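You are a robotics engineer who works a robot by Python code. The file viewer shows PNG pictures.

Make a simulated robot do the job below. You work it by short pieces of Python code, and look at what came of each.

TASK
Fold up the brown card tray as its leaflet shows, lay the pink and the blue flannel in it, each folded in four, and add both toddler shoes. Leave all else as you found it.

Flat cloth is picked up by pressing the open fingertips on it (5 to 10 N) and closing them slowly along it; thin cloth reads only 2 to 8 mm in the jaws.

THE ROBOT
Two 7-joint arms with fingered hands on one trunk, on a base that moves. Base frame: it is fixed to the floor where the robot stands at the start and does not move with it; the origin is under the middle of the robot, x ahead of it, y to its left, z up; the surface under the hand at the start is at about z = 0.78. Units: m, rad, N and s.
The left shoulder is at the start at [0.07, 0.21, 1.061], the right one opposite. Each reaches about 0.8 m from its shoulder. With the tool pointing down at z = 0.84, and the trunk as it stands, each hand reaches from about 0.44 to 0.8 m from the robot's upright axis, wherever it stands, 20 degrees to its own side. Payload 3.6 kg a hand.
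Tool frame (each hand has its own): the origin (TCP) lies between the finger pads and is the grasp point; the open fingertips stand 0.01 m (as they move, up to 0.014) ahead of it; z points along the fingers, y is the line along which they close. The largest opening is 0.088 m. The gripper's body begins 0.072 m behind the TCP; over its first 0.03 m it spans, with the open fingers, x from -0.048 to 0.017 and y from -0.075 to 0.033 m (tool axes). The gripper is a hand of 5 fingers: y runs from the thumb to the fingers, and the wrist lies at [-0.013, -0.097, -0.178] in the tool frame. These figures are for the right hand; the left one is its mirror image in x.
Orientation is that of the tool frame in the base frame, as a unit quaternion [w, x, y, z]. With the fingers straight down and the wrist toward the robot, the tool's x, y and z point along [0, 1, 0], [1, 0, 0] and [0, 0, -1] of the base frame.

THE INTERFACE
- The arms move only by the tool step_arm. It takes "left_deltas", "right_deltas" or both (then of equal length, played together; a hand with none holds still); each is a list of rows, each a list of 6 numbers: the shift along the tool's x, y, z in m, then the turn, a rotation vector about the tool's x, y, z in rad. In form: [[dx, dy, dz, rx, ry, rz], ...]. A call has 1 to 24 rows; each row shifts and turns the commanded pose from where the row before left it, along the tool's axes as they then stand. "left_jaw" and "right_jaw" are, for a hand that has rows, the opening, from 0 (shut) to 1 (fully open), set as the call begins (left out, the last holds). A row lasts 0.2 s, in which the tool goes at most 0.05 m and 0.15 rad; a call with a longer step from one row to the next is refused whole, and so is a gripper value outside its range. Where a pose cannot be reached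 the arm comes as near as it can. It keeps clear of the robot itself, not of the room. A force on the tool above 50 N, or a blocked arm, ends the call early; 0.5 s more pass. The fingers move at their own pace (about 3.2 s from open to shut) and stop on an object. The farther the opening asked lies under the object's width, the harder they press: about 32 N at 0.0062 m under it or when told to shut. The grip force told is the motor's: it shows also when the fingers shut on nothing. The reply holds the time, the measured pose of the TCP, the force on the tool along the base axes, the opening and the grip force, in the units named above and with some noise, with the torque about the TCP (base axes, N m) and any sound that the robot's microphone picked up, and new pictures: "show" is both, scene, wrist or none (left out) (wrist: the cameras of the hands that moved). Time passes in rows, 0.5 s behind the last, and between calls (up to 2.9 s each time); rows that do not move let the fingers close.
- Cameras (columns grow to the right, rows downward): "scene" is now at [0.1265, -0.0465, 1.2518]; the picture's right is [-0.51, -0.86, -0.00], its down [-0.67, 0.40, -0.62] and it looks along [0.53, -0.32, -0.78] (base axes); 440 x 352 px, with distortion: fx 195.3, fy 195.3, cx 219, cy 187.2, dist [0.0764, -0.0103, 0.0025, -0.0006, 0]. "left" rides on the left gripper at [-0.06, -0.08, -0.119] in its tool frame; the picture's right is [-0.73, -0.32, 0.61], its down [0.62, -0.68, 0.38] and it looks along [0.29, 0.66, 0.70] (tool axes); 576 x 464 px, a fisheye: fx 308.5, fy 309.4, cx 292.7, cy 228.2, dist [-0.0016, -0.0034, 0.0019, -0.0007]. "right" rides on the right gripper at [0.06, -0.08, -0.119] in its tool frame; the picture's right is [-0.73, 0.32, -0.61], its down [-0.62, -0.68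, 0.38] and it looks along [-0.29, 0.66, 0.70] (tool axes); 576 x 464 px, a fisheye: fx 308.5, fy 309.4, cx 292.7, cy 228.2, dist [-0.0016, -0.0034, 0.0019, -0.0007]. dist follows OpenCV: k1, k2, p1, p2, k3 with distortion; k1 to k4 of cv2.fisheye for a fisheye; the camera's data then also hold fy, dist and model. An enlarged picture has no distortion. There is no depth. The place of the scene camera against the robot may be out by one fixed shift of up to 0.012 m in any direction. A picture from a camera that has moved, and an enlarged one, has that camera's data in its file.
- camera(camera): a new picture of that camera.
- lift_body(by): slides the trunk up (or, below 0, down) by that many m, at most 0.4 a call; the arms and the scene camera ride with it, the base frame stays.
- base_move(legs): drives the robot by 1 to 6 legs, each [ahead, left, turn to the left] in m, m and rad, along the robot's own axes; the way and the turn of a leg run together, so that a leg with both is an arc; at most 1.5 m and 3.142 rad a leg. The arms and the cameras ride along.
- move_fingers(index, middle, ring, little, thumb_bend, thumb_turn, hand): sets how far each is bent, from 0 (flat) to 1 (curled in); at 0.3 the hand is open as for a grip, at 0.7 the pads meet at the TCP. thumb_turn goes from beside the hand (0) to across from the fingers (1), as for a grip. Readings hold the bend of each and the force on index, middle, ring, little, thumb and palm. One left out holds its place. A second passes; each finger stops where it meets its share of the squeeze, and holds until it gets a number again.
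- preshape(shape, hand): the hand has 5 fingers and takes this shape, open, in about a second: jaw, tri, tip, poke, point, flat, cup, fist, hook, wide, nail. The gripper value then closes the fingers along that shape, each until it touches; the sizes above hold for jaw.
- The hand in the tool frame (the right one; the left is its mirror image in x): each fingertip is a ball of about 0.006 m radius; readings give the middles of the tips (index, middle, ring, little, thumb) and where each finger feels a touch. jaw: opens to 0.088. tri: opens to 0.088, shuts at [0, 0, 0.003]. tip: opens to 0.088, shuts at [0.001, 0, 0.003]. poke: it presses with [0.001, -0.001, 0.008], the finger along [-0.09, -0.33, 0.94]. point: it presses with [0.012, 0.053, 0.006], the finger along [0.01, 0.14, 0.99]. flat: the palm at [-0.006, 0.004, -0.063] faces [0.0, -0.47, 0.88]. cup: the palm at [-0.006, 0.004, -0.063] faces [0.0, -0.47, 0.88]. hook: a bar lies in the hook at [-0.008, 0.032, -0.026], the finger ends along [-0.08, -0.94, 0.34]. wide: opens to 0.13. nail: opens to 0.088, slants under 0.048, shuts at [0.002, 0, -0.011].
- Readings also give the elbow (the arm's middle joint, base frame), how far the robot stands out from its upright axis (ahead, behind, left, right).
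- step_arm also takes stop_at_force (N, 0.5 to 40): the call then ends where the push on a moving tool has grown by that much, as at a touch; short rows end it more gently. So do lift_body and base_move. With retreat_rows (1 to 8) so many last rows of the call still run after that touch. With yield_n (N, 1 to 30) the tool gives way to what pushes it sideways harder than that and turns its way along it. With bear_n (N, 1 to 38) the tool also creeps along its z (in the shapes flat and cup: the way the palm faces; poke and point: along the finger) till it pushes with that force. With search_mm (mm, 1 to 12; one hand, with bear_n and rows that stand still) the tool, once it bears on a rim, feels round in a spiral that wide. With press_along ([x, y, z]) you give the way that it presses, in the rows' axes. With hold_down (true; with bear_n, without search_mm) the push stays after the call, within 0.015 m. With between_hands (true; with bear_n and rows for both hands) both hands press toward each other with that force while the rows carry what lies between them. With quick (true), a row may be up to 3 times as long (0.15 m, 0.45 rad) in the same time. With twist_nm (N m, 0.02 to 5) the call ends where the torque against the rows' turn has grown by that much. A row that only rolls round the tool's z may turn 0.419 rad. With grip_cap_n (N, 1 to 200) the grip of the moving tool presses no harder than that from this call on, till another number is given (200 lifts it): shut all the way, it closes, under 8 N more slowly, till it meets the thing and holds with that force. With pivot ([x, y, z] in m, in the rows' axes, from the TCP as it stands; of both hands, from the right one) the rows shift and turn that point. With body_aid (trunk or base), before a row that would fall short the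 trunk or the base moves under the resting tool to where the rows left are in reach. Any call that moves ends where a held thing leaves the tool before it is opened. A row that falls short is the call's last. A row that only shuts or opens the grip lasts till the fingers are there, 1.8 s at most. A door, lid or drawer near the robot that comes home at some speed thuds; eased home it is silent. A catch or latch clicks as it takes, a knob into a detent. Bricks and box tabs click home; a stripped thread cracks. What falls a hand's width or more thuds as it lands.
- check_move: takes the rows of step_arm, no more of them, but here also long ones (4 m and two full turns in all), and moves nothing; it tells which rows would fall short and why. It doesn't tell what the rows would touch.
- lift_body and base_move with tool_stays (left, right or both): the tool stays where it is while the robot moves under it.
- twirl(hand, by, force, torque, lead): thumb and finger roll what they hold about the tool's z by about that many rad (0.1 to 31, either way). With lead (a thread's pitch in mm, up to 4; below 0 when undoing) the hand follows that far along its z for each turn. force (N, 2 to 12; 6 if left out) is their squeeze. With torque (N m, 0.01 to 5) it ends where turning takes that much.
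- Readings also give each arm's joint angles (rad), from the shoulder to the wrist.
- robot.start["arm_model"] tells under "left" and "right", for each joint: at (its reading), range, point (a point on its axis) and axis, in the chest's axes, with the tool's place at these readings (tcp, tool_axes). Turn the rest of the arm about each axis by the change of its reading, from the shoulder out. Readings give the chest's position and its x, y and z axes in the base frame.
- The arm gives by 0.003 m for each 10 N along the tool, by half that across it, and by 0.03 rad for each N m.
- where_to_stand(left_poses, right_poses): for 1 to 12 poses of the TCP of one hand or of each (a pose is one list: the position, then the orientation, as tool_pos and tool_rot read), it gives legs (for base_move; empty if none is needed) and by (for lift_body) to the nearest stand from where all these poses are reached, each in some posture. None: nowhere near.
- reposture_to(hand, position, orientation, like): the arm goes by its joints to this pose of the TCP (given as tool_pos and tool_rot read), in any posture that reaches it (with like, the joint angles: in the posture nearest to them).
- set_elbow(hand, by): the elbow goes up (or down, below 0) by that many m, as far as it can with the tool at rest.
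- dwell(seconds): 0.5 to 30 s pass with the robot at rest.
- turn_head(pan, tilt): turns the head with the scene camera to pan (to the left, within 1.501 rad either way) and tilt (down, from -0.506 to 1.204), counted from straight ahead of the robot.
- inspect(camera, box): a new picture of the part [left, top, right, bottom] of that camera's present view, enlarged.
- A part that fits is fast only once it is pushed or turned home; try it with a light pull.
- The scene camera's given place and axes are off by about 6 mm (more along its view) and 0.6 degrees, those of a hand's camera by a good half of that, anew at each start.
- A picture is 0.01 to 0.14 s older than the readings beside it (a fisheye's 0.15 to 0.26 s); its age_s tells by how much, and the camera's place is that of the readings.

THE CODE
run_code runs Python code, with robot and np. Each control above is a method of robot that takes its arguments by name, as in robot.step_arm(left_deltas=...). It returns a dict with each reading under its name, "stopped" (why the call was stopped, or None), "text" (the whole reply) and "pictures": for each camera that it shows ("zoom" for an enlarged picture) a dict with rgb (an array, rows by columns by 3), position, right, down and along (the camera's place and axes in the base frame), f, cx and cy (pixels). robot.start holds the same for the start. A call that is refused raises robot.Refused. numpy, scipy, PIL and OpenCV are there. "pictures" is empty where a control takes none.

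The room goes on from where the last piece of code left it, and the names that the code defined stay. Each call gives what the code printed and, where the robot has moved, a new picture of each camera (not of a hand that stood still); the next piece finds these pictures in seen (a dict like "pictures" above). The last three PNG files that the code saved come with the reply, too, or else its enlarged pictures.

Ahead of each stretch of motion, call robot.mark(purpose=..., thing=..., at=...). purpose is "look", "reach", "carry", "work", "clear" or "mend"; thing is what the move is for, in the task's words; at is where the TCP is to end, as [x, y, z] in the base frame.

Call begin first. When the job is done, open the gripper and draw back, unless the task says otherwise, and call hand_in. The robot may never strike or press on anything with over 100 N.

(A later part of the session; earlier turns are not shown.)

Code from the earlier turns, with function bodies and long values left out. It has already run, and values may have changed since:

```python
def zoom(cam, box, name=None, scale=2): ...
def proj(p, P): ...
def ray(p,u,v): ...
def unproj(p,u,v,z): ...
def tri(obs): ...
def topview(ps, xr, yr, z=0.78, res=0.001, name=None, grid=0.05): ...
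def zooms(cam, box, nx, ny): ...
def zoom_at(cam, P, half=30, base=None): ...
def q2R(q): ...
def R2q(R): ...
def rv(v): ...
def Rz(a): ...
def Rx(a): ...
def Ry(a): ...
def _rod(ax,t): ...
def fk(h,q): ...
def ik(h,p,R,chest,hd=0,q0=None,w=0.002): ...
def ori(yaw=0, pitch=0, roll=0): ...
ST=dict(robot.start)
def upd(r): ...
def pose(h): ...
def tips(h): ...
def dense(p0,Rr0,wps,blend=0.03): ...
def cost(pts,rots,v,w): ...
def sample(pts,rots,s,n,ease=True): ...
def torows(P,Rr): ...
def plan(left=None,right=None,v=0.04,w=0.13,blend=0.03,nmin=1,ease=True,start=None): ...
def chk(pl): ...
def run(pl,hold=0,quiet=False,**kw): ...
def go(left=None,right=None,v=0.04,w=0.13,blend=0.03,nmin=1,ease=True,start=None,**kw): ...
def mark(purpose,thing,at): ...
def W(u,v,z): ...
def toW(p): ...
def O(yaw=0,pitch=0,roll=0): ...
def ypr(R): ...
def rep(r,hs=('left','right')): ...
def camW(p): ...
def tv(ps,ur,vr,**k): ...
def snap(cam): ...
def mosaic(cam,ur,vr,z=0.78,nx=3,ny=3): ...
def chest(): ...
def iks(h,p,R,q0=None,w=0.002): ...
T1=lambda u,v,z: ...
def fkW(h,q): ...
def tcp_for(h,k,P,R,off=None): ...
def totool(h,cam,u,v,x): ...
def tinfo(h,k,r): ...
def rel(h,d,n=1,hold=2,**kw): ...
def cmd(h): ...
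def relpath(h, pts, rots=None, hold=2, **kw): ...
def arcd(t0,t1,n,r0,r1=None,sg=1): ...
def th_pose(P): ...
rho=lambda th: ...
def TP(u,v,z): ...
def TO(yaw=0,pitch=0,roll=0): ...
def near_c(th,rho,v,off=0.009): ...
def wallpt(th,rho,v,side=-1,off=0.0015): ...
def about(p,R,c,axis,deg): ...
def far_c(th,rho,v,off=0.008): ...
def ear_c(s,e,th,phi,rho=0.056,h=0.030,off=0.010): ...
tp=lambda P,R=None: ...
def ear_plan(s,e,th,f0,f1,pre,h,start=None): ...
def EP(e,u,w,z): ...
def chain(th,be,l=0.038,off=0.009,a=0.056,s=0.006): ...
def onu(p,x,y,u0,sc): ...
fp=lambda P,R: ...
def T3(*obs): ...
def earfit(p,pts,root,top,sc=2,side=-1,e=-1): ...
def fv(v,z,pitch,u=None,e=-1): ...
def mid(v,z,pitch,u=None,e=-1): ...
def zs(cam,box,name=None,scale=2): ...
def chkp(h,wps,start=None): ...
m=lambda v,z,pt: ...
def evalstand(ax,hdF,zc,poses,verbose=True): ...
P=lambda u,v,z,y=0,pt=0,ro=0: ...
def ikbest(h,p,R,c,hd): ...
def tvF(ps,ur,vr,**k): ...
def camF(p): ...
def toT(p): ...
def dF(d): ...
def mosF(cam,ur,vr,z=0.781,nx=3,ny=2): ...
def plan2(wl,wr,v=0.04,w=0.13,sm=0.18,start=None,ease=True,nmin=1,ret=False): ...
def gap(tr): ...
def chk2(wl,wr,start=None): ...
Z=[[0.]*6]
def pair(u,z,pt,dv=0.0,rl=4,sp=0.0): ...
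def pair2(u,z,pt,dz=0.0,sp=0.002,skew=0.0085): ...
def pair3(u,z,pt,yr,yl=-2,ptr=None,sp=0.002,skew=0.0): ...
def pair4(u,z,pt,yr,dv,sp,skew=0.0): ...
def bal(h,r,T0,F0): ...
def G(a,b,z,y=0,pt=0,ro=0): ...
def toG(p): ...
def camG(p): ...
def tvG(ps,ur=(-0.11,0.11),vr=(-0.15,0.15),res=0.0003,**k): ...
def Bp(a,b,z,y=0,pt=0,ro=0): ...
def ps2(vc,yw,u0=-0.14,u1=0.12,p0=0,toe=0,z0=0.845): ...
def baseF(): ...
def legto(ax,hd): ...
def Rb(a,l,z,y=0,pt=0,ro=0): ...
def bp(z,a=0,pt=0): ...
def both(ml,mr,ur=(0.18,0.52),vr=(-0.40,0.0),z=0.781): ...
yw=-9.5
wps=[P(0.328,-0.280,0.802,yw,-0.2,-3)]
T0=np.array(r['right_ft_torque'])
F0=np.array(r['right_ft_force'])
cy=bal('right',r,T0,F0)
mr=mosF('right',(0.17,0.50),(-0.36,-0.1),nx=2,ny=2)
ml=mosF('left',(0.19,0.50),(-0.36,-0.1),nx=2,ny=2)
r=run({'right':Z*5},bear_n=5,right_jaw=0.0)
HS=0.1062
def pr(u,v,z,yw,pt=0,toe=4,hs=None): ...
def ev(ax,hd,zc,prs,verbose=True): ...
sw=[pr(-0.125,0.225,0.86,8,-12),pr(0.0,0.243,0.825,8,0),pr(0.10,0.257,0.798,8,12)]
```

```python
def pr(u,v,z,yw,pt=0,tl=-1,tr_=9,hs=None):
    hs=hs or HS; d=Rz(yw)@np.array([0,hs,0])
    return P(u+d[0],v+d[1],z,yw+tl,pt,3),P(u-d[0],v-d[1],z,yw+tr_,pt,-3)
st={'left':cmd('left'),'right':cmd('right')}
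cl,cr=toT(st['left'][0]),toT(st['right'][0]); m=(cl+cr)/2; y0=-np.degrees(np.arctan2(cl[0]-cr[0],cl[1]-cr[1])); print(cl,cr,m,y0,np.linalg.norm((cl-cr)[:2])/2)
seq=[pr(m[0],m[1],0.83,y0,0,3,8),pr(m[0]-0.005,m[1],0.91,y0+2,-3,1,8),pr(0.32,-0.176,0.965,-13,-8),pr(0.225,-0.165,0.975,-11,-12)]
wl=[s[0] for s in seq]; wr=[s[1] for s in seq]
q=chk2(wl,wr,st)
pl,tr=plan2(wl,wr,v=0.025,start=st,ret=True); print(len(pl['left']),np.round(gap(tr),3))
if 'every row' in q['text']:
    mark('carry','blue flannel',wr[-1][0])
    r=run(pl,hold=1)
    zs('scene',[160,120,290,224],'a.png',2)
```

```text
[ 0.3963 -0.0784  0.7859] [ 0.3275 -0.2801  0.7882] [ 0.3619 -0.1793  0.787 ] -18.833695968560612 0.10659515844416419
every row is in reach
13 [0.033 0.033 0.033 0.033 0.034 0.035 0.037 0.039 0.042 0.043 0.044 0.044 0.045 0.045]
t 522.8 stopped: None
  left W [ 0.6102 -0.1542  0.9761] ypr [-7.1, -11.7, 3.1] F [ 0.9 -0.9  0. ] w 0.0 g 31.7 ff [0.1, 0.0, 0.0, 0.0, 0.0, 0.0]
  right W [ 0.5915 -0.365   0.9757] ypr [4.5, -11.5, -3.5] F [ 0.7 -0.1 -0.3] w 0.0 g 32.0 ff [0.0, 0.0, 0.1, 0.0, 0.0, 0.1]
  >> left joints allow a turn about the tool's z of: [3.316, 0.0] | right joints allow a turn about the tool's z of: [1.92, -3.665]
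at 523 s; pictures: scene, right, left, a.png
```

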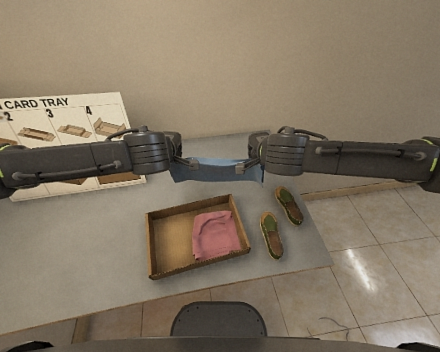

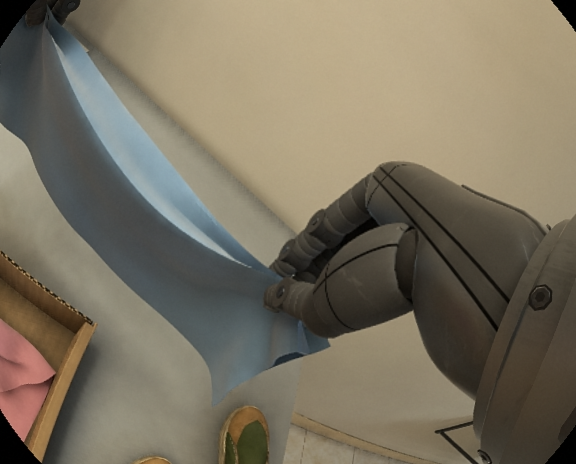

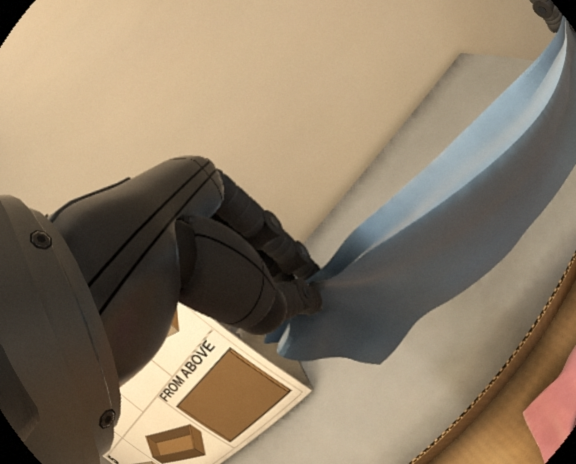

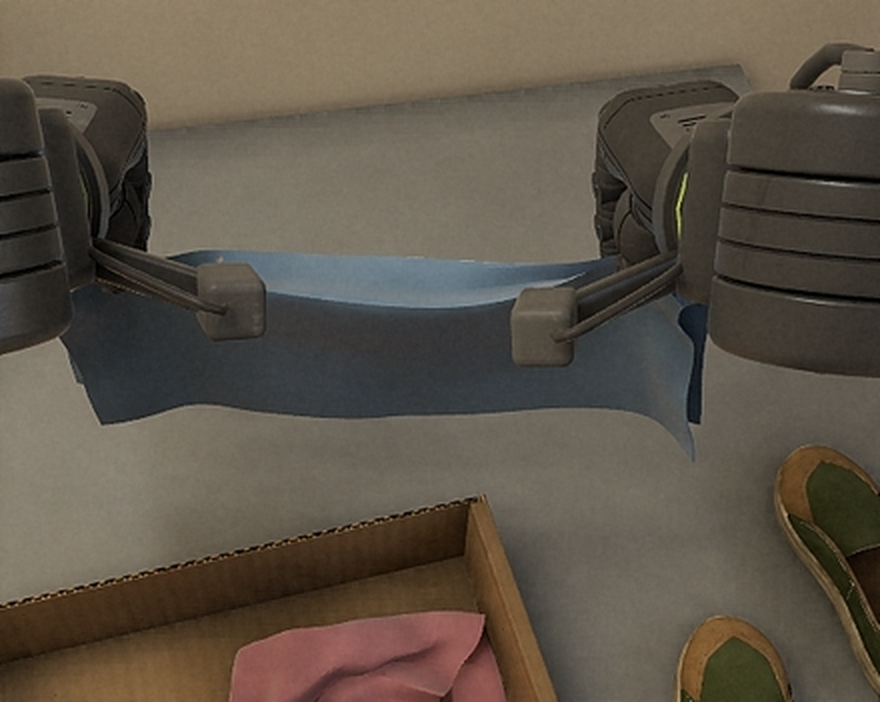

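```python
lg=legto((-0.475,0.025),21); print(lg)
mark('carry','blue flannel',pr(-0.125,0.225,0.86,10)[1][0])
r=upd(robot.base_move(legs=[lg])); print(r['stopped'],baseF(),ST['chest position'])
print(toT(pose('left')[0]),toT(pose('right')[0]),toT(np.array(ST['left_elbow'])))
```

```text
[-0.1812054924409295, 0.13230507285695986, 0.5381661564992912]
None (array([-0.4738,  0.0239]), np.float64(20.474817918234205)) [-0.1437, -0.1102, 1.212]
[-0.0338  0.3151  0.9761] [0.0378 0.1166 0.9753] [-0.3403  0.5082  1.144 ]
at 526 s; pictures: scene, right, left
```

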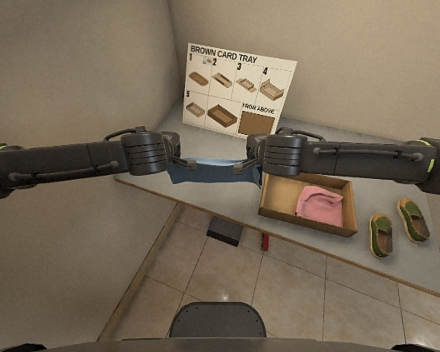

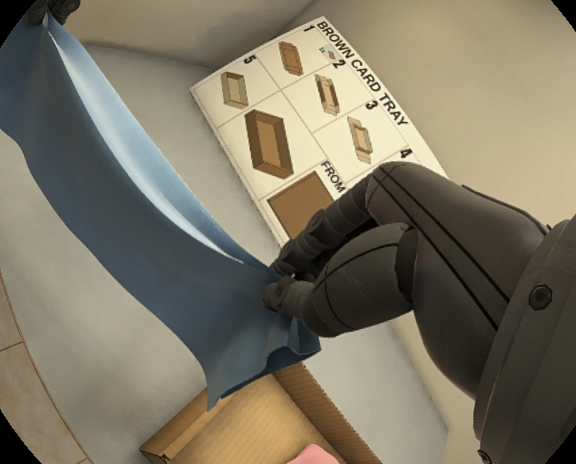

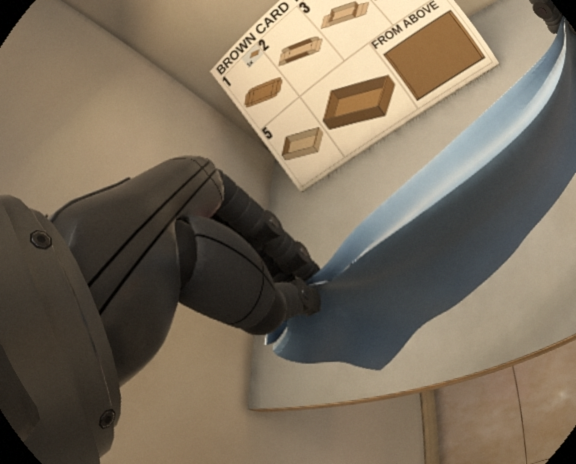

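```python
YW=10
def sp(u,z,pt,yw=YW): return pr(u,0.218+(u+0.13)*np.tan(np.radians(YW)),z,yw,pt,-1,9)
s1=[pr(-0.09,0.215,0.945,14,-13),sp(-0.13,0.90,-14),sp(-0.13,0.852,-12)]
s2=[sp(-0.07,0.84,-8),sp(0.0,0.82,0),sp(0.06,0.806,7),sp(0.10,0.799,12)]
q=chk2([s[0] for s in s1+s2],[s[1] for s in s1+s2])
c,hd=chest(); a0,h0=baseF(); o=ev(a0,h0,c[2],s1+s2)
```

```text
right hand would fall short: row 3 (row 3: joint 3, 6 at its end (1 is at the shoulder); short by 0.043 m and 0.035 rad; another posture of the arm reaches the last pose; with body_aid the robot looks for a place from which the rows are in reach)
l [-0.116  0.318  0.945] [18.0, -13.0, 3.0] e 0.0001 mg 0.09 L 0.267 elbow [-0.4   0.54  1.15] maxv 0.54 [ 1.3  1.  -1.7  2.4  0.3 -1.3  1.5]
r [-0.064  0.112  0.945] [29.4, -13.0, -3.0] e 0.0001 mg 0.00 L 0.278 elbow [-0.4  -0.05  0.92] maxv 0.15 [-0.2 -0.3 -0.4  2.4 -0.5 -1.4 -0. ]
l [-0.148  0.323  0.9  ] [14.0, -14.0, 3.0] e 0.0001 mg 0.09 L 0.264 elbow [-0.49  0.52  1.06] maxv 0.54 [ 0.5  1.1 -1.1  2.4  0.  -1.2  1.2]
r [-0.112  0.113  0.9  ] [25.4, -14.0, -3.0] e 0.0001 mg 0.15 L 0.285 elbow [-0.44 -0.11  0.92] maxv 0.15 [-0.4 -0.2 -0.6  2.4 -0.7 -1.3  0.3]
l [-0.148  0.323  0.852] [14.1, -12.0, 3.0] e 0.0000 mg 0.21 L 0.296 elbow [-0.52  0.47  1.  ] maxv 0.54 [ 0.1  0.9 -0.8  2.3 -0.  -1.1  0.9]
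r [-0.112  0.113  0.852] [25.3, -12.0, -3.0] e 0.0000 mg 0.22 L 0.314 elbow [-0.43 -0.13  0.92] maxv 0.16 [-0.4 -0.1 -0.6  2.2 -0.7 -1.2  0.4]
l [-0.088  0.333  0.84 ] [14.3, -8.0, 3.0] e 0.0001 mg 0.32 L 0.353 elbow [-0.43  0.5   1.05] maxv 0.52 [ 0.7  0.9 -1.3  2.1  0.2 -1.1  1.1]
r [-0.052  0.124  0.84 ] [25.1, -8.0, -3.0] e 0.0000 mg 0.14 L 0.355 elbow [-0.37 -0.11  0.91] maxv 0.16 [-0.1 -0.1 -0.5  2.1 -0.5 -1.3  0.4]
l [-0.018  0.346  0.82 ] [14.7, -0.0, 3.0] e 0.0000 mg 0.43 L 0.436 elbow [-0.35  0.49  1.08] maxv 0.49 [ 1.   0.7 -1.5  1.7  0.5 -1.   1.1]
r [0.018 0.136 0.82 ] [24.7, -0.0, -3.0] e 0.0001 mg 0.04 L 0.422 elbow [-0.28 -0.09  0.92] maxv 0.16 [ 0.2 -0.1 -0.4  1.8 -0.3 -1.4  0.4]
l [0.042 0.356 0.806] [15.1, 7.0, 3.0] e 0.0000 mg 0.50 L 0.511 elbow [-0.29  0.45  1.09] maxv 0.45 [ 1.1  0.5 -1.5  1.3  0.8 -0.9  0.8]
r [0.078 0.147 0.806] [24.3, 7.0, -3.0] e 0.0001 mg 0.03 L 0.489 elbow [-0.16 -0.12  0.96] maxv 0.14 [ 0.5  0.2 -0.7  1.4  0.1 -1.4  0.6]
l [0.082 0.363 0.799] [15.3, 12.0, 3.0] e 0.0000 mg 0.51 L 0.564 elbow [-0.25  0.4   1.09] maxv 0.40 [ 1.1  0.3 -1.5  0.9  1.  -0.9  0.5]
r [0.118 0.154 0.799] [24.1, 12.0, -3.0] e 0.0001 mg 0.23 L 0.536 elbow [-0.08 -0.12  1.05] maxv 0.11 [ 1.   0.3 -1.2  1.1  0.6 -1.2  0.9]
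at 527 s; pictures: scene
```

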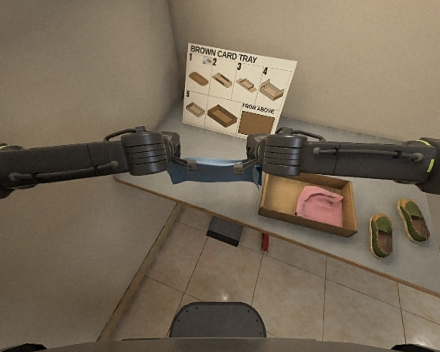

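```python
print(ST['right_joint angles'],ST['left_joint angles'])
def tryv(yw,pt,u0,v0=0.218,tr_=9,z0=0.855):
    def sp(u,z,p): return pr(u,v0+(u-u0)*np.tan(np.radians(yw)),z,yw,p,-1,tr_)
    s1=[pr(u0+0.04,v0-0.003,0.945,(yw+19)/2,(pt-12)/2,-1,tr_),sp(u0,0.90,pt),sp(u0,z0,pt)]
    s2=[sp(-0.07,0.84,pt*0.6),sp(0.0,0.82,0),sp(0.06,0.806,7),sp(0.10,0.799,12)]
    print(yw,pt,u0,v0,tr_,end=': '); q=chk2([s[0] for s in s1+s2],[s[1] for s in s1+s2]); return s1,s2
for a in [(10,-25,-0.125),(10,0,-0.125),(14,-12,-0.13,0.21,13),(14,-22,-0.13,0.20,13),(10,-12,-0.115,0.20,13),(10,-22,-0.115,0.20,16)]: tryv(*a)
```

```text
[1.346, 0.744, -1.602, 2.152, 0.482, -1.344, 1.379] [1.272, 0.794, -1.517, 2.164, 0.463, -1.415, 1.384]
10 -25 -0.125 0.218 9: right hand would fall short: row 2, 3, 4 (row 2: joint 3, 6 at its end (1 is at the shoulder); short by 0.06 m and 0.122 rad; another posture of the arm reaches the last pose; with body_aid the robot looks for a place from which the rows are in reach)
10 0 -0.125 0.218 9: every row is in reach
14 -12 -0.13 0.21 13: right hand would fall short: row 3 (row 3: joint 3, 6 at its end (1 is at the shoulder); short by 0.035 m and 0.0 rad; another posture of the arm reaches the last pose; with body_aid the robot looks for a place from which the rows are in reach)
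14 -22 -0.13 0.2 13: left hand would fall short: row 2, 3 (row 2: joint 3, 4, 6 at its end (1 is at the shoulder); short by 0.038 m and 0.07 rad; another posture of the arm reaches the last pose; with body_aid the robot looks for a place from which the rows are in reach)
right hand would fall short: row 2, 3, 4 (row 2: joint 3, 6 at its end (1 is at the shoulder); short by 0.054 m and 0.087 rad; another posture of the arm reaches the last pose; with body_aid the robot looks for a place from which the rows are in reach)
10 -12 -0.115 0.2 13: right hand would fall short: row 3 (row 3: joint 3, 6 at its end (1 is at the shoulder); short by 0.046 m and 0.0 rad; another posture of the arm reaches the last pose; with body_aid the robot looks for a place from which the rows are in reach)
10 -22 -0.115 0.2 16: right hand would fall short: row 2, 3, 4 (row 2: joint 3, 6 at its end (1 is at the shoulder); short by 0.052 m and 0.087 rad; another posture of the arm reaches the last pose; with body_aid the robot looks for a place from which the rows are in reach)
at 527 s; pictures: scene
```

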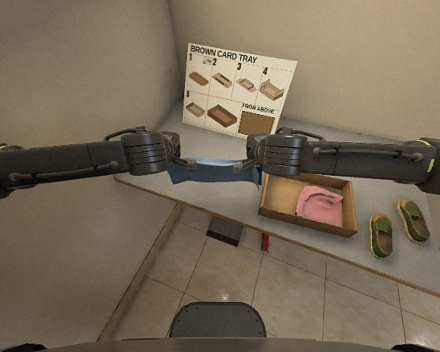

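```python
s1,s2=tryv(10,0,-0.125,0.214,9,0.853)
mark('carry','blue flannel',s1[-1][1][0])
pl,tr=plan2([s[0] for s in s1],[s[1] for s in s1],v=0.025,ret=True); print(len(pl['left']),np.round(gap(tr),3))
q=chk(pl)
```

```text
10 0 -0.125 0.214 9: every row is in reach
10 [0.044 0.044 0.043 0.043 0.042 0.042 0.041 0.04  0.039 0.039 0.039]
10 rows; every row is in reach
left fingertips at the last pose, as now bent (base frame): [[0.226, 0.129, 0.849], [0.227, 0.143, 0.848], [0.224, 0.157, 0.852], [0.224, 0.168, 0.864], [0.215, 0.136, 0.85]]
right fingertips at the last pose, as now bent (base frame): [[0.236, -0.073, 0.849], [0.235, -0.086, 0.851], [0.233, -0.103, 0.855], [0.237, -0.114, 0.865], [0.224, -0.078, 0.851]]
at 527 s; pictures: scene
```

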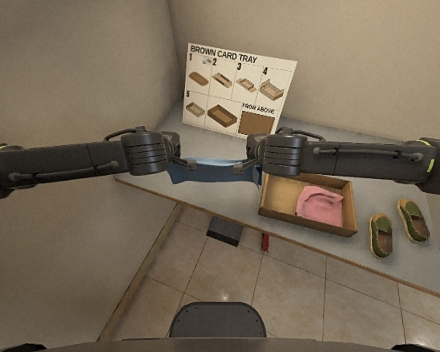

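```python
r=run(pl,hold=1)
print(toT(pose('left')[0]),toT(pose('right')[0]),toT(np.array(ST['left_elbow'])),ST['right_joint angles'],ST['left_joint angles'])
q=chk2([s[0] for s in s2],[s[1] for s in s2])
```

```text
t 530.1 stopped: None
  left W [0.1853 0.1848 0.8523] ypr [14.9, 0.2, 2.8] F [ 0.5 -0.5 -0.3] w 0.0 g 31.9 ff [0.1, 0.1, 0.1, 0.0, 0.0, 0.1]
  right W [ 0.2427 -0.0195  0.8529] ypr [24.9, -0.2, -2.9] F [0.5 0.4 0.1] w 0.0 g 32.0 ff [0.1, 0.1, 0.1, 0.1, 0.0, 0.0]
  >> left joints allow a turn about the tool's z of: [0.873, -0.349] | right joints allow a turn about the tool's z of: [0.873, -1.396]
[-0.1432  0.3189  0.8523] [-0.1064  0.11    0.8529] [-0.4031  0.5291  1.129 ] [1.653, 0.209, -2.349, 2.225, 0.602, -1.396, 2.353] [1.173, 0.986, -1.824, 2.265, 0.33, -1.157, 1.415]
every row is in reach
at 530 s; pictures: scene, right, left
```

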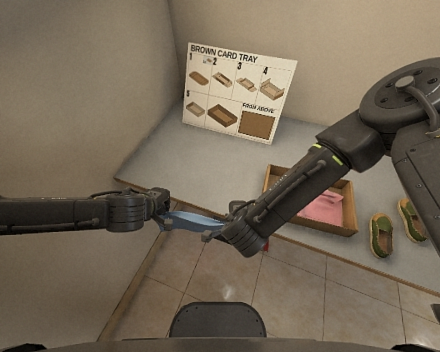

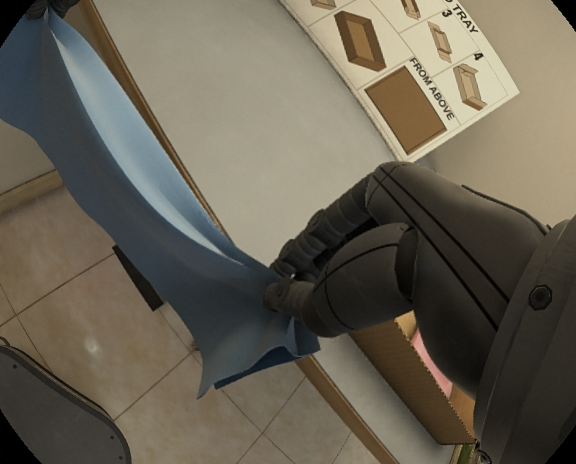

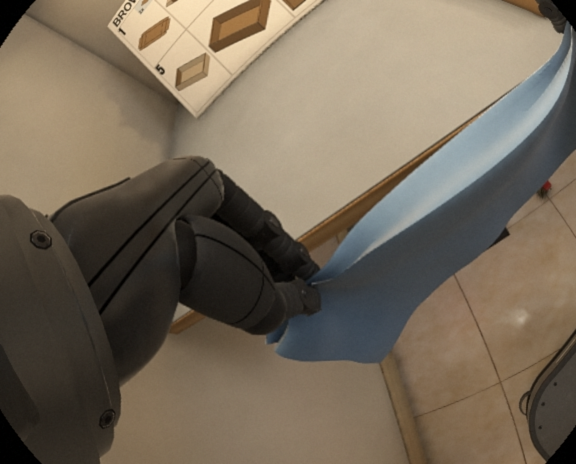

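```python
pl,tr=plan2([s[0] for s in s2],[s[1] for s in s2],v=0.022,ret=True); q=chk(pl)
if 'every row' in q['text']:
    mark('work','blue flannel',s2[-1][1][0])
    r=run(pl,hold=1)
    print(toT(pose('left')[0]),toT(pose('right')[0]),toT(np.array(ST['left_elbow'])),ST['right_joint angles'])
    ms=mosF('scene',(-0.08,0.2),(0.05,0.45),nx=2,ny=2)
    tvF(ms,(-0.1,0.2),(0.03,0.47),res=0.0005,name='b.png',z=0.783,grid=0.05)
```

```text
12 rows; every row is in reach
left fingertips at the last pose, as now bent (base frame): [[0.453, 0.134, 0.797], [0.454, 0.148, 0.796], [0.452, 0.162, 0.801], [0.455, 0.173, 0.812], [0.443, 0.141, 0.8]]
right fingertips at the last pose, as now bent (base frame): [[0.463, -0.069, 0.793], [0.463, -0.082, 0.795], [0.461, -0.098, 0.8], [0.467, -0.109, 0.81], [0.451, -0.074, 0.798]]
Traceback (most recent call last):
  File "code195", line 2, in <module>
    if 'every row' in q['text']:
                      ~^^^^^^^^
TypeError: 'NoneType' object is not subscriptable
at 530 s; pictures: scene
```

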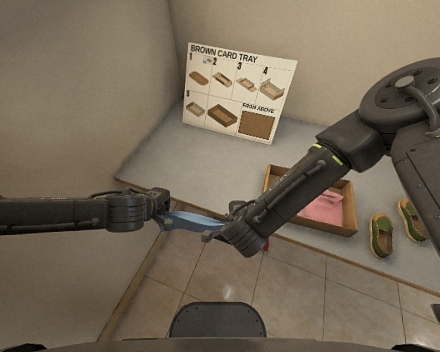

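```python
mark('work','blue flannel',s2[-1][1][0])
r=run(pl,hold=1)
print(toT(pose('left')[0]),toT(pose('right')[0]),toT(np.array(ST['left_elbow'])),ST['right_joint angles'])
ms=mosF('scene',(-0.08,0.2),(0.05,0.45),nx=2,ny=2)
tvF(ms,(-0.1,0.2),(0.03,0.47),res=0.0005,name='b.png',z=0.783,grid=0.05)
```

```text
t 533.3 stopped: None
  left W [0.4055 0.2457 0.8001] ypr [15.2, 11.5, 3.3] F [-0.6 -1.1 -0.9] w 0.0 g 31.9 ff [0.0, 0.0, 0.1, 0.0, 0.1, 0.0]
  right W [0.4626 0.0402 0.7991] ypr [24.1, 12.0, -3.0] F [ 0.4 -0.2 -0.6] w 0.0 g 32.1 ff [0.0, 0.1, 0.1, 0.1, 0.1, 0.1]
  >> left joints allow a turn about the tool's z of: [0.698, -0.873] | right joints allow a turn about the tool's z of: [1.047, -1.222]
[0.082  0.3576 0.8001] [0.1184 0.1475 0.7991] [-0.2425  0.4085  1.112 ] [1.422, 0.276, -2.096, 1.183, 1.129, -0.838, 1.26]
at 533 s; pictures: scene, right, left, b.png
```

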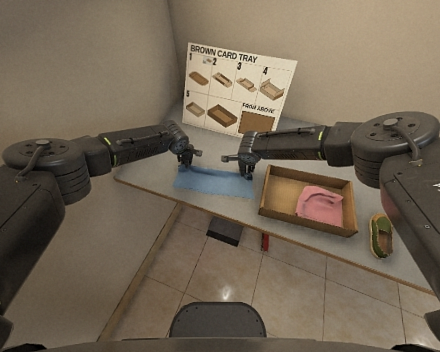

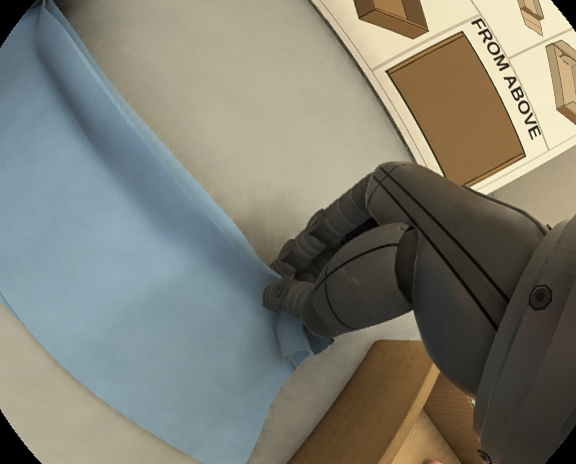

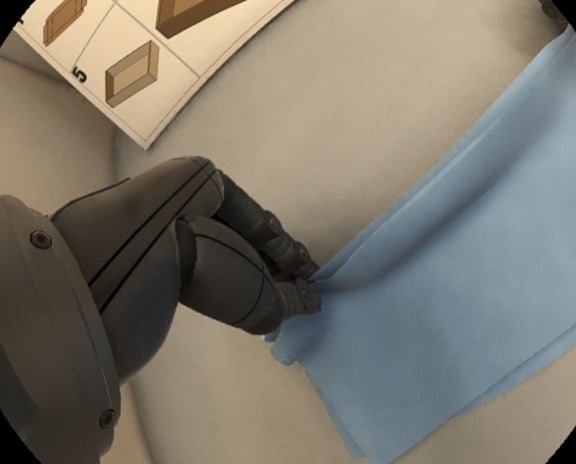

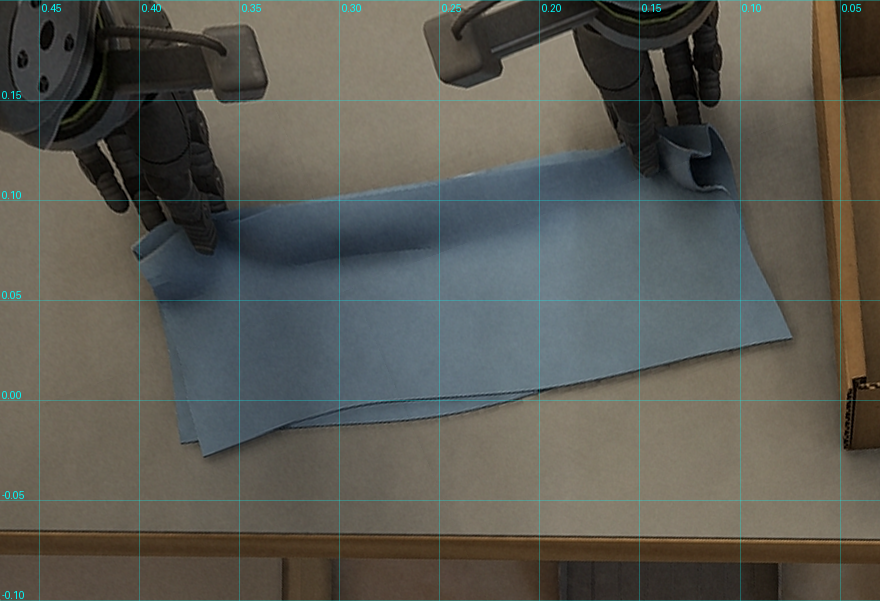

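```python
def sp(u,z,pt): return pr(u,0.214+(u+0.125)*np.tan(np.radians(10)),z,10,pt,-1,9)
mark('clear','blue flannel',sp(0.15,0.84,10)[1][0])
a=sp(0.113,0.799,13)
r=go(left=[a[0]],right=[a[1]],nmin=6,ease=False,left_jaw=0.34,right_jaw=0.34,quiet=True)
s3=[sp(0.135,0.801,13),sp(0.15,0.812,12),sp(0.152,0.845,8)]
pl=plan2([s[0] for s in s3],[s[1] for s in s3],v=0.012); chk(pl)
r=run(pl)
ms=mosF('scene',(-0.08,0.2),(0.05,0.45),nx=2,ny=2)
tvF(ms,(-0.1,0.2),(0.03,0.47),res=0.0005,name='b.png',z=0.783,grid=0.05)
```

```text
8 rows; every row is in reach
left fingertips at the last pose, as now bent (base frame): [[0.526, 0.137, 0.839], [0.526, 0.151, 0.84], [0.526, 0.164, 0.844], [0.53, 0.176, 0.855], [0.484, 0.141, 0.845]]
right fingertips at the last pose, as now bent (base frame): [[0.53, -0.062, 0.839], [0.533, -0.076, 0.84], [0.536, -0.09, 0.844], [0.541, -0.101, 0.854], [0.489, -0.075, 0.845]]
t 537.9 stopped: None
  left W [0.4562 0.2611 0.8446] ypr [15.2, 7.8, 3.0] F [-0.1 -0.8 -1.1] w 0.0282 g 0.1 ff [0.0, 0.0, 0.0, 0.0, 0.0, 0.1]
  right W [0.5133 0.0566 0.8458] ypr [24.5, 7.9, -3.2] F [ 0.4 -0.1 -0.7] w 0.0301 g 0.1 ff [0.0, 0.0, 0.0, 0.1, 0.0, 0.1]
  >> left joints allow a turn about the tool's z of: [0.349, -0.698] | right joints allow a turn about the tool's z of: [0.873, -1.047]
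at 538 s; pictures: scene, right, left, b.png
```

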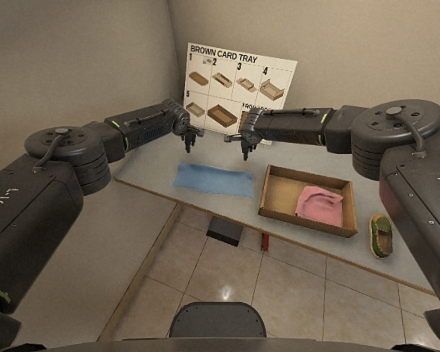

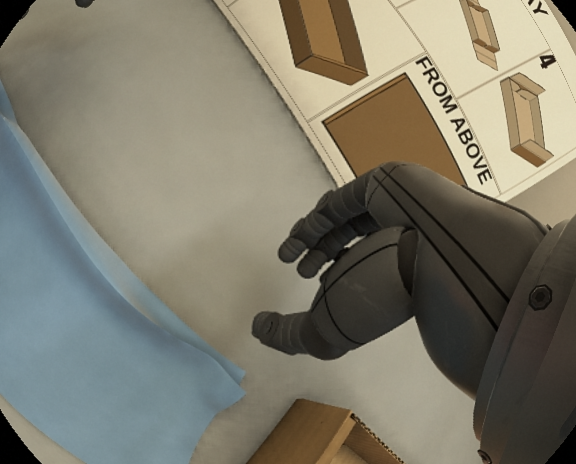

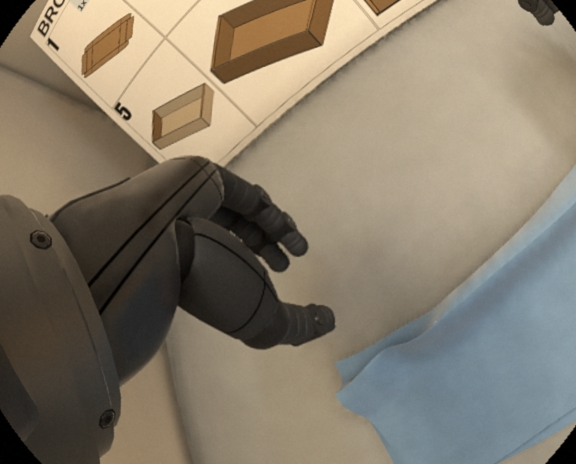

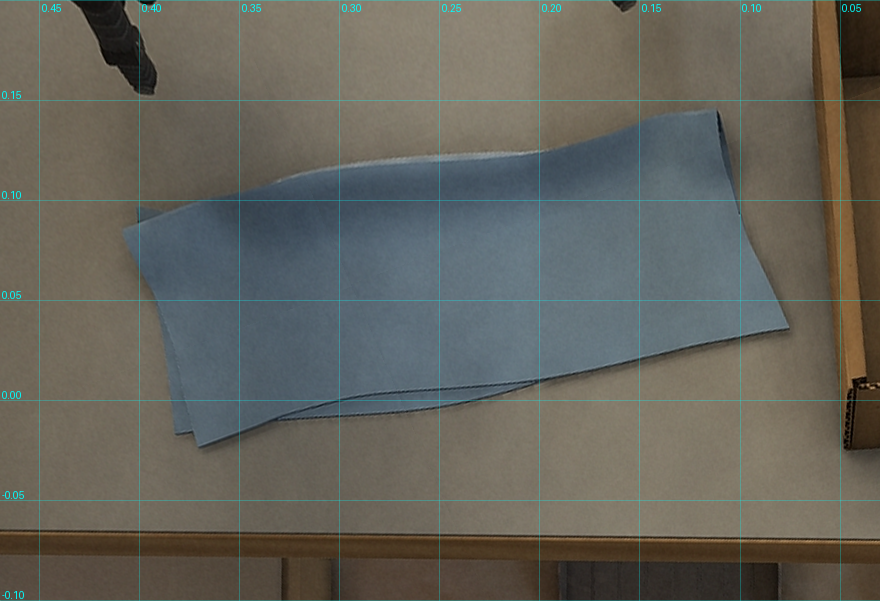

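```python
mr=mosF('right',(-0.04,0.16),(0.06,0.42),nx=2,ny=2); ml=mosF('left',(-0.04,0.16),(0.06,0.42),nx=2,ny=2)
z=zs('right',[0,100,270,464],'a.png',2); z=zs('left',[310,160,576,464],'b.png',2)
both(ml,mr,ur=(-0.08,0.2),vr=(0.05,0.45),z=0.783)
```

```text
at 538 s; pictures: a.png, b.png, c.png
```

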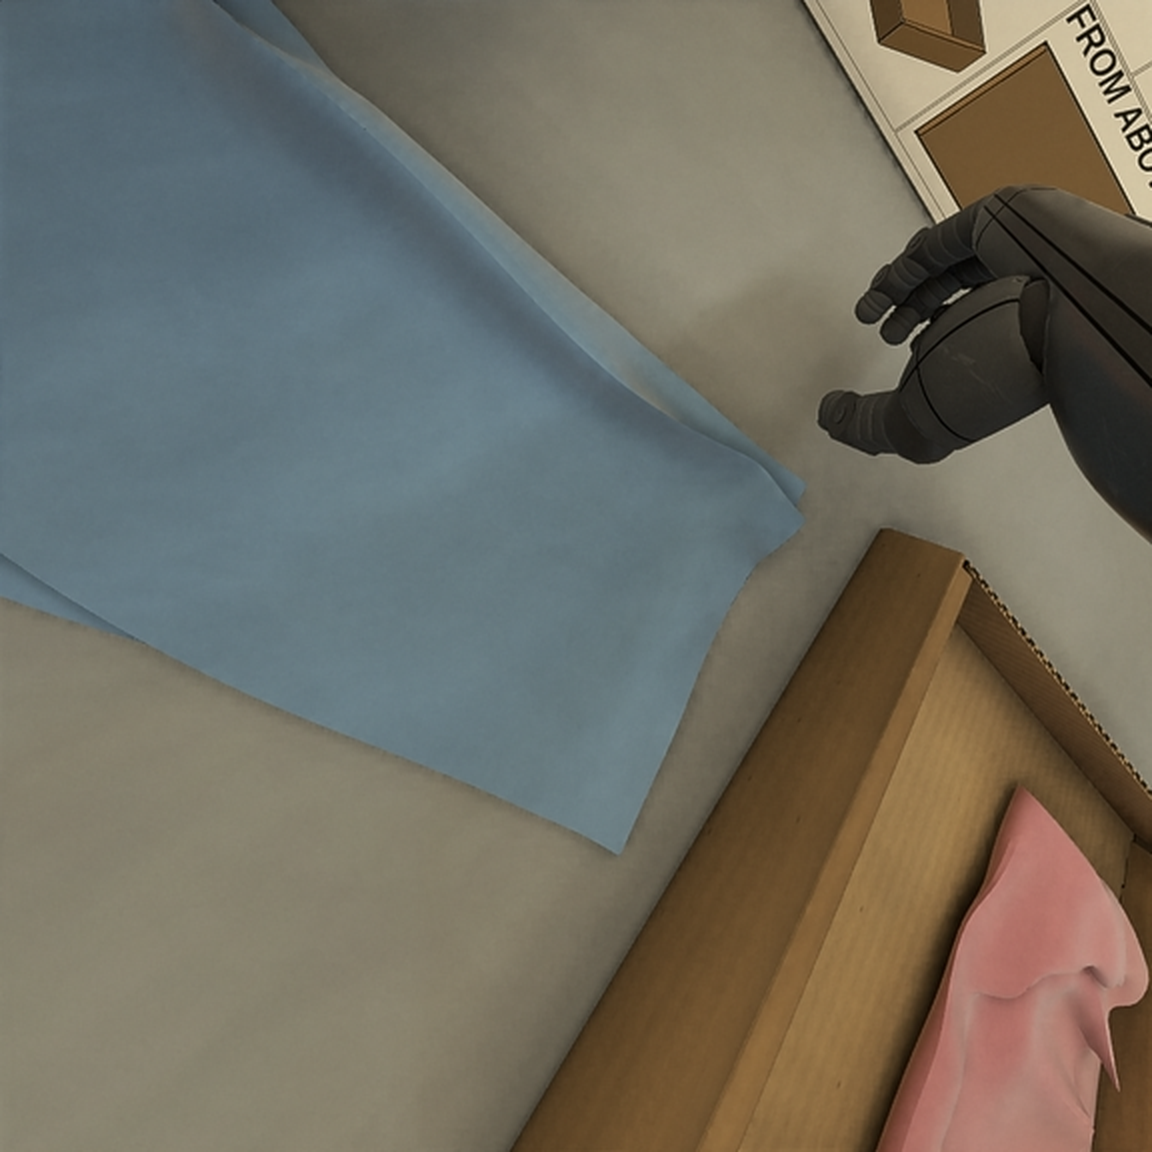

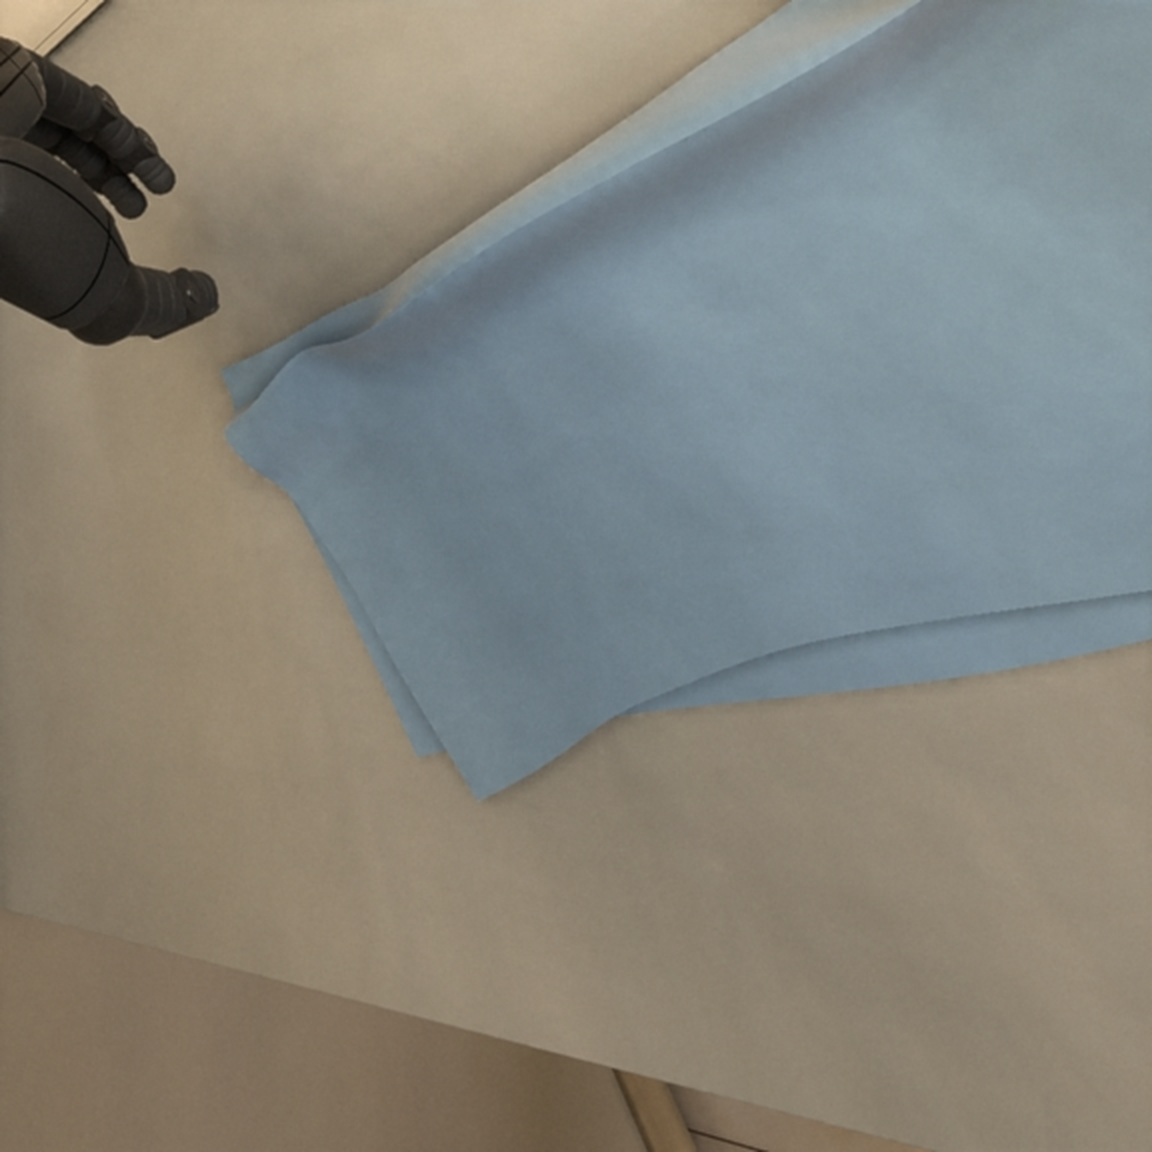

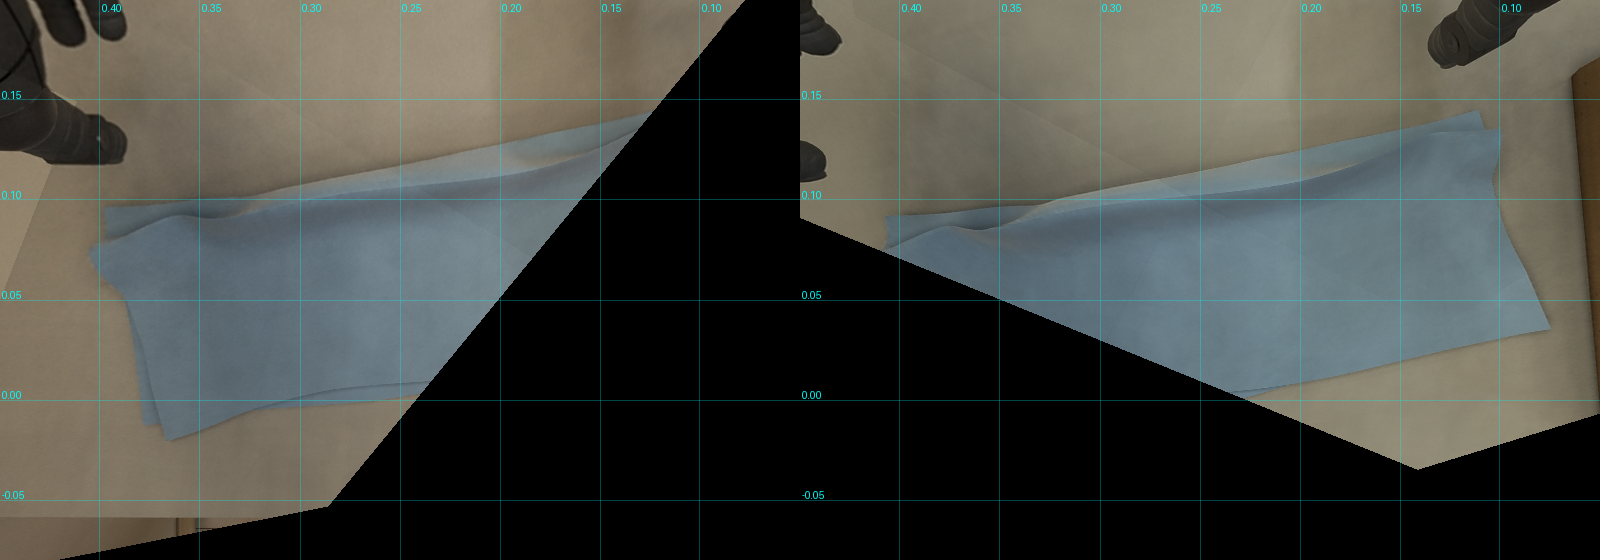

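```python
SC=np.array([0.0605,0.2405]); SA=10.3
def Sp(a,b,z,y=0,pt=0,ro=0):
    d=Rz(SA)@np.array([a,b,0]); return P(SC[0]+d[0],SC[1]+d[1],z,y+SA,pt,ro)
pinch=Sp(0.004,0,0.792,-90,0,3)
print('from here:'); chkp('left',[Sp(0.04,0.06,0.87,-50,3,3),Sp(0.004,0,0.84,-90,0,3),pinch,Sp(0.004,0,0.96,-90,0,3)])
lay=[G(0,0.185,0.925,-90,0,3),G(0,0.09,0.87,-90,5,3),G(0,-0.01,0.815,-90,18,3),G(0,-0.05,0.83,-90,18,3)]
sh=[('right',P(0.03,-0.315,0.81,80,0,0)),('right',P(0.12,-0.41,0.81,80,0,0)),('right',G(0,0.03,0.83,90,0,0))]
for ax,hd in [((-0.36,-0.06),10),((-0.36,-0.12),10),((-0.33,-0.12),0),((-0.33,-0.15),10)]:
    print(ax,hd); evalstand(ax,hd,1.21,[('left',pinch),('left',Sp(0.004,0,0.96,-90,0,3))]+[('left',x) for x in lay]+sh)
```

```text
from here:
every row is in reach
left 
(-0.36, -0.06) 10
l [0.064 0.241 0.792] [-74.0, -0.0, 3.0] e 0.0000 mg 0.49 L 0.483 elbow [-0.21  0.41  1.08] maxv 0.42 [ 0.9  0.9 -1.3  1.5  1.8 -0.9 -1.4]
l [0.064 0.241 0.96 ] [-74.0, -0.0, 3.0] e 0.0000 mg 0.37 L 0.425 elbow [-0.22  0.45  1.18] maxv 0.45 [ 1.4  1.1 -1.5  1.8  2.  -1.  -1.1]
l [0.066 0.1   0.925] [-79.7, -0.0, 3.0] e 0.0000 mg 0.50 L 0.407 elbow [-0.15  0.4   1.15] maxv 0.40 [ 1.3  0.8 -1.5  1.8  1.7 -0.9 -0.8]
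l [0.074 0.006 0.87 ] [-79.4, 5.0, 3.0] e 0.0000 mg 0.54 L 0.435 elbow [-0.09  0.33  1.11] maxv 0.33 [ 1.2  0.5 -1.6  1.7  1.5 -0.9 -0.5]
l [ 0.082 -0.094  0.815] [-78.7, 18.0, 3.0] e 0.0000 mg 0.44 L 0.504 elbow [-0.04  0.19  1.1 ] maxv 0.20 [ 1.2  0.  -1.8  1.3  1.3 -1.  -0.3]
l [ 0.085 -0.134  0.83 ] [-78.7, 18.0, 3.0] e 0.0000 mg 0.32 L 0.520 elbow [-0.04  0.16  1.11] maxv 0.16 [ 1.2 -0.1 -1.8  1.2  1.3 -1.  -0.3]
r [ 0.03  -0.315  0.81 ] [85.7, -0.0, 0.0] e 0.0000 mg 0.60 L 0.393 elbow [-0.18 -0.55  1.14] maxv -0.13 [-0.   1.4 -0.6  1.9  1.9 -0.7 -1.2]
r [ 0.12 -0.41  0.81] [85.7, -0.0, 0.0] e 0.0000 mg 0.40 L 0.503 elbow [-0.15 -0.53  1.12] maxv -0.24 [ 0.4  1.3 -0.8  1.4  2.1 -1.  -1.6]
r [ 0.079 -0.054  0.83 ] [100.3, -0.0, 0.0] e 0.0000 mg 0.60 L 0.422 elbow [-0.02 -0.41  1.08] maxv 0.01 [ 1.   0.8 -1.4  1.8  1.4 -0.8 -0.6]
(-0.36, -0.12) 10
l [0.064 0.241 0.792] [-74.0, -0.0, 3.0] e 0.0000 mg 0.41 L 0.508 elbow [-0.22  0.36  1.09] maxv 0.37 [ 0.9  1.  -1.3  1.3  2.  -1.  -1.6]
l [0.064 0.241 0.96 ] [-74.0, -0.0, 3.0] e 0.0000 mg 0.29 L 0.453 elbow [-0.23  0.39  1.18] maxv 0.39 [ 1.4  1.2 -1.6  1.6  2.1 -1.1 -1.3]
l [0.066 0.1   0.925] [-79.7, -0.0, 3.0] e 0.0000 mg 0.45 L 0.417 elbow [-0.18  0.36  1.15] maxv 0.36 [ 1.3  0.9 -1.5  1.8  1.9 -1.  -1. ]
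l [0.074 0.006 0.87 ] [-79.4, 5.0, 3.0] e 0.0000 mg 0.52 L 0.429 elbow [-0.12  0.3   1.12] maxv 0.30 [ 1.2  0.7 -1.6  1.7  1.5 -0.9 -0.7]
l [ 0.082 -0.094  0.815] [-78.7, 18.0, 3.0] e 0.0000 mg 0.46 L 0.481 elbow [-0.05  0.19  1.11] maxv 0.19 [ 1.2  0.2 -1.8  1.5  1.3 -1.  -0.4]
l [ 0.085 -0.134  0.83 ] [-78.7, 18.0, 3.0] e 0.0000 mg 0.45 L 0.493 elbow [-0.04  0.15  1.11] maxv 0.16 [ 1.3  0.1 -1.8  1.4  1.4 -1.  -0.3]
r [ 0.03  -0.315  0.81 ] [85.7, -0.0, 0.0] e 0.0000 mg 0.52 L 0.373 elbow [-0.17 -0.59  1.11] maxv -0.14 [ 0.2  1.3 -0.8  2.   1.6 -0.7 -0.9]
r [ 0.12 -0.41  0.81] [85.7, -0.0, 0.0] e 0.0000 mg 0.49 L 0.475 elbow [-0.14 -0.58  1.11] maxv -0.25 [ 0.4  1.2 -0.9  1.5  2.  -0.9 -1.4]
r [ 0.079 -0.054  0.83 ] [100.3, -0.0, 0.0] e 0.0000 mg 0.60 L 0.441 elbow [-0.   -0.42  1.07] maxv -0.04 [ 1.   0.6 -1.5  1.7  1.4 -0.8 -0.5]
(-0.33, -0.12) 0
l [0.064 0.241 0.792] [-74.0, -0.0, 3.0] e 0.0000 mg 0.50 L 0.464 elbow [-0.21  0.38  1.11] maxv 0.38 [ 0.3  1.3 -0.8  1.6  2.  -0.9 -1.5]
l [0.064 0.241 0.96 ] [-74.0, -0.0, 3.0] e 0.0000 mg 0.34 L 0.403 elbow [-0.23  0.4   1.2 ] maxv 0.40 [ 0.7  1.6 -0.9  1.9  2.1 -1.1 -1.3]
l [0.066 0.1   0.925] [-79.7, -0.0, 3.0] e 0.0000 mg 0.45 L 0.356 elbow [-0.16  0.38  1.16] maxv 0.38 [ 1.   1.3 -1.3  2.1  1.8 -0.9 -0.9]
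l [0.074 0.006 0.87 ] [-79.4, 5.0, 3.0] e 0.0000 mg 0.49 L 0.366 elbow [-0.08  0.33  1.12] maxv 0.33 [ 1.1  1.  -1.5  2.   1.4 -0.9 -0.5]
l [ 0.082 -0.094  0.815] [-78.7, 18.0, 3.0] e 0.0000 mg 0.47 L 0.422 elbow [0.   0.21 1.11] maxv 0.21 [ 1.2  0.5 -1.8  1.8  1.2 -0.9 -0.1]
l [ 0.085 -0.134  0.83 ] [-78.7, 18.0, 3.0] e 0.0000 mg 0.46 L 0.433 elbow [0.02 0.17 1.12] maxv 0.18 [ 1.3  0.4 -1.8  1.7  1.2 -1.  -0. ]
r [ 0.03  -0.315  0.81 ] [85.7, -0.0, 0.0] e 0.0000 mg 0.52 L 0.373 elbow [-0.18 -0.6   1.09] maxv -0.14 [ 0.5  1.1 -1.1  2.   1.5 -0.8 -0.8]
r [ 0.12 -0.41  0.81] [85.7, -0.0, 0.0] e 0.0000 mg 0.48 L 0.473 elbow [-0.14 -0.59  1.1 ] maxv -0.25 [ 0.8  1.1 -1.2  1.5  1.9 -0.9 -1.3]
r [ 0.079 -0.054  0.83 ] [100.3, -0.0, 0.0] e 0.0000 mg 0.58 L 0.451 elbow [-0.01 -0.42  1.06] maxv -0.05 [ 1.   0.4 -1.6  1.6  1.4 -0.8 -0.5]
(-0.33, -0.15) 10
l [0.064 0.241 0.792] [-74.0, -0.0, 3.0] e 0.0000 mg 0.40 L 0.501 elbow [-0.21  0.34  1.1 ] maxv 0.35 [ 0.8  1.1 -1.2  1.4  2.  -1.  -1.6]
l [0.064 0.241 0.96 ] [-74.0, -0.0, 3.0] e 0.0000 mg 0.25 L 0.446 elbow [-0.24  0.37  1.19] maxv 0.37 [ 1.4  1.3 -1.6  1.7  2.1 -1.2 -1.4]
l [0.066 0.1   0.925] [-79.7, -0.0, 3.0] e 0.0000 mg 0.44 L 0.397 elbow [-0.18  0.35  1.16] maxv 0.35 [ 1.2  1.1 -1.5  1.9  1.9 -1.  -1.1]
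l [0.074 0.006 0.87 ] [-79.4, 5.0, 3.0] e 0.0000 mg 0.52 L 0.401 elbow [-0.12  0.3   1.12] maxv 0.30 [ 1.2  0.8 -1.6  1.9  1.5 -0.9 -0.7]
l [ 0.082 -0.094  0.815] [-78.7, 18.0, 3.0] e 0.0000 mg 0.47 L 0.446 elbow [-0.04  0.19  1.11] maxv 0.20 [ 1.2  0.3 -1.8  1.7  1.3 -0.9 -0.3]
l [ 0.085 -0.134  0.83 ] [-78.7, 18.0, 3.0] e 0.0000 mg 0.46 L 0.456 elbow [-0.02  0.16  1.12] maxv 0.17 [ 1.3  0.2 -1.8  1.6  1.3 -1.  -0.2]
r [ 0.03  -0.315  0.81 ] [85.7, -0.0, 0.0] e 0.0000 mg 0.39 L 0.344 elbow [-0.14 -0.62  1.11] maxv -0.14 [ 0.2  1.3 -0.8  2.1  1.4 -0.6 -0.7]
r [ 0.12 -0.41  0.81] [85.7, -0.0, 0.0] e 0.0000 mg 0.58 L 0.440 elbow [-0.13 -0.62  1.11] maxv -0.24 [ 0.3  1.3 -0.8  1.7  1.9 -0.8 -1.2]
r [ 0.079 -0.054  0.83 ] [100.3, -0.0, 0.0] e 0.0000 mg 0.60 L 0.430 elbow [ 0.03 -0.43  1.06] maxv -0.05 [ 1.   0.5 -1.5  1.7  1.2 -0.8 -0.3]
at 538 s; pictures: scene
```

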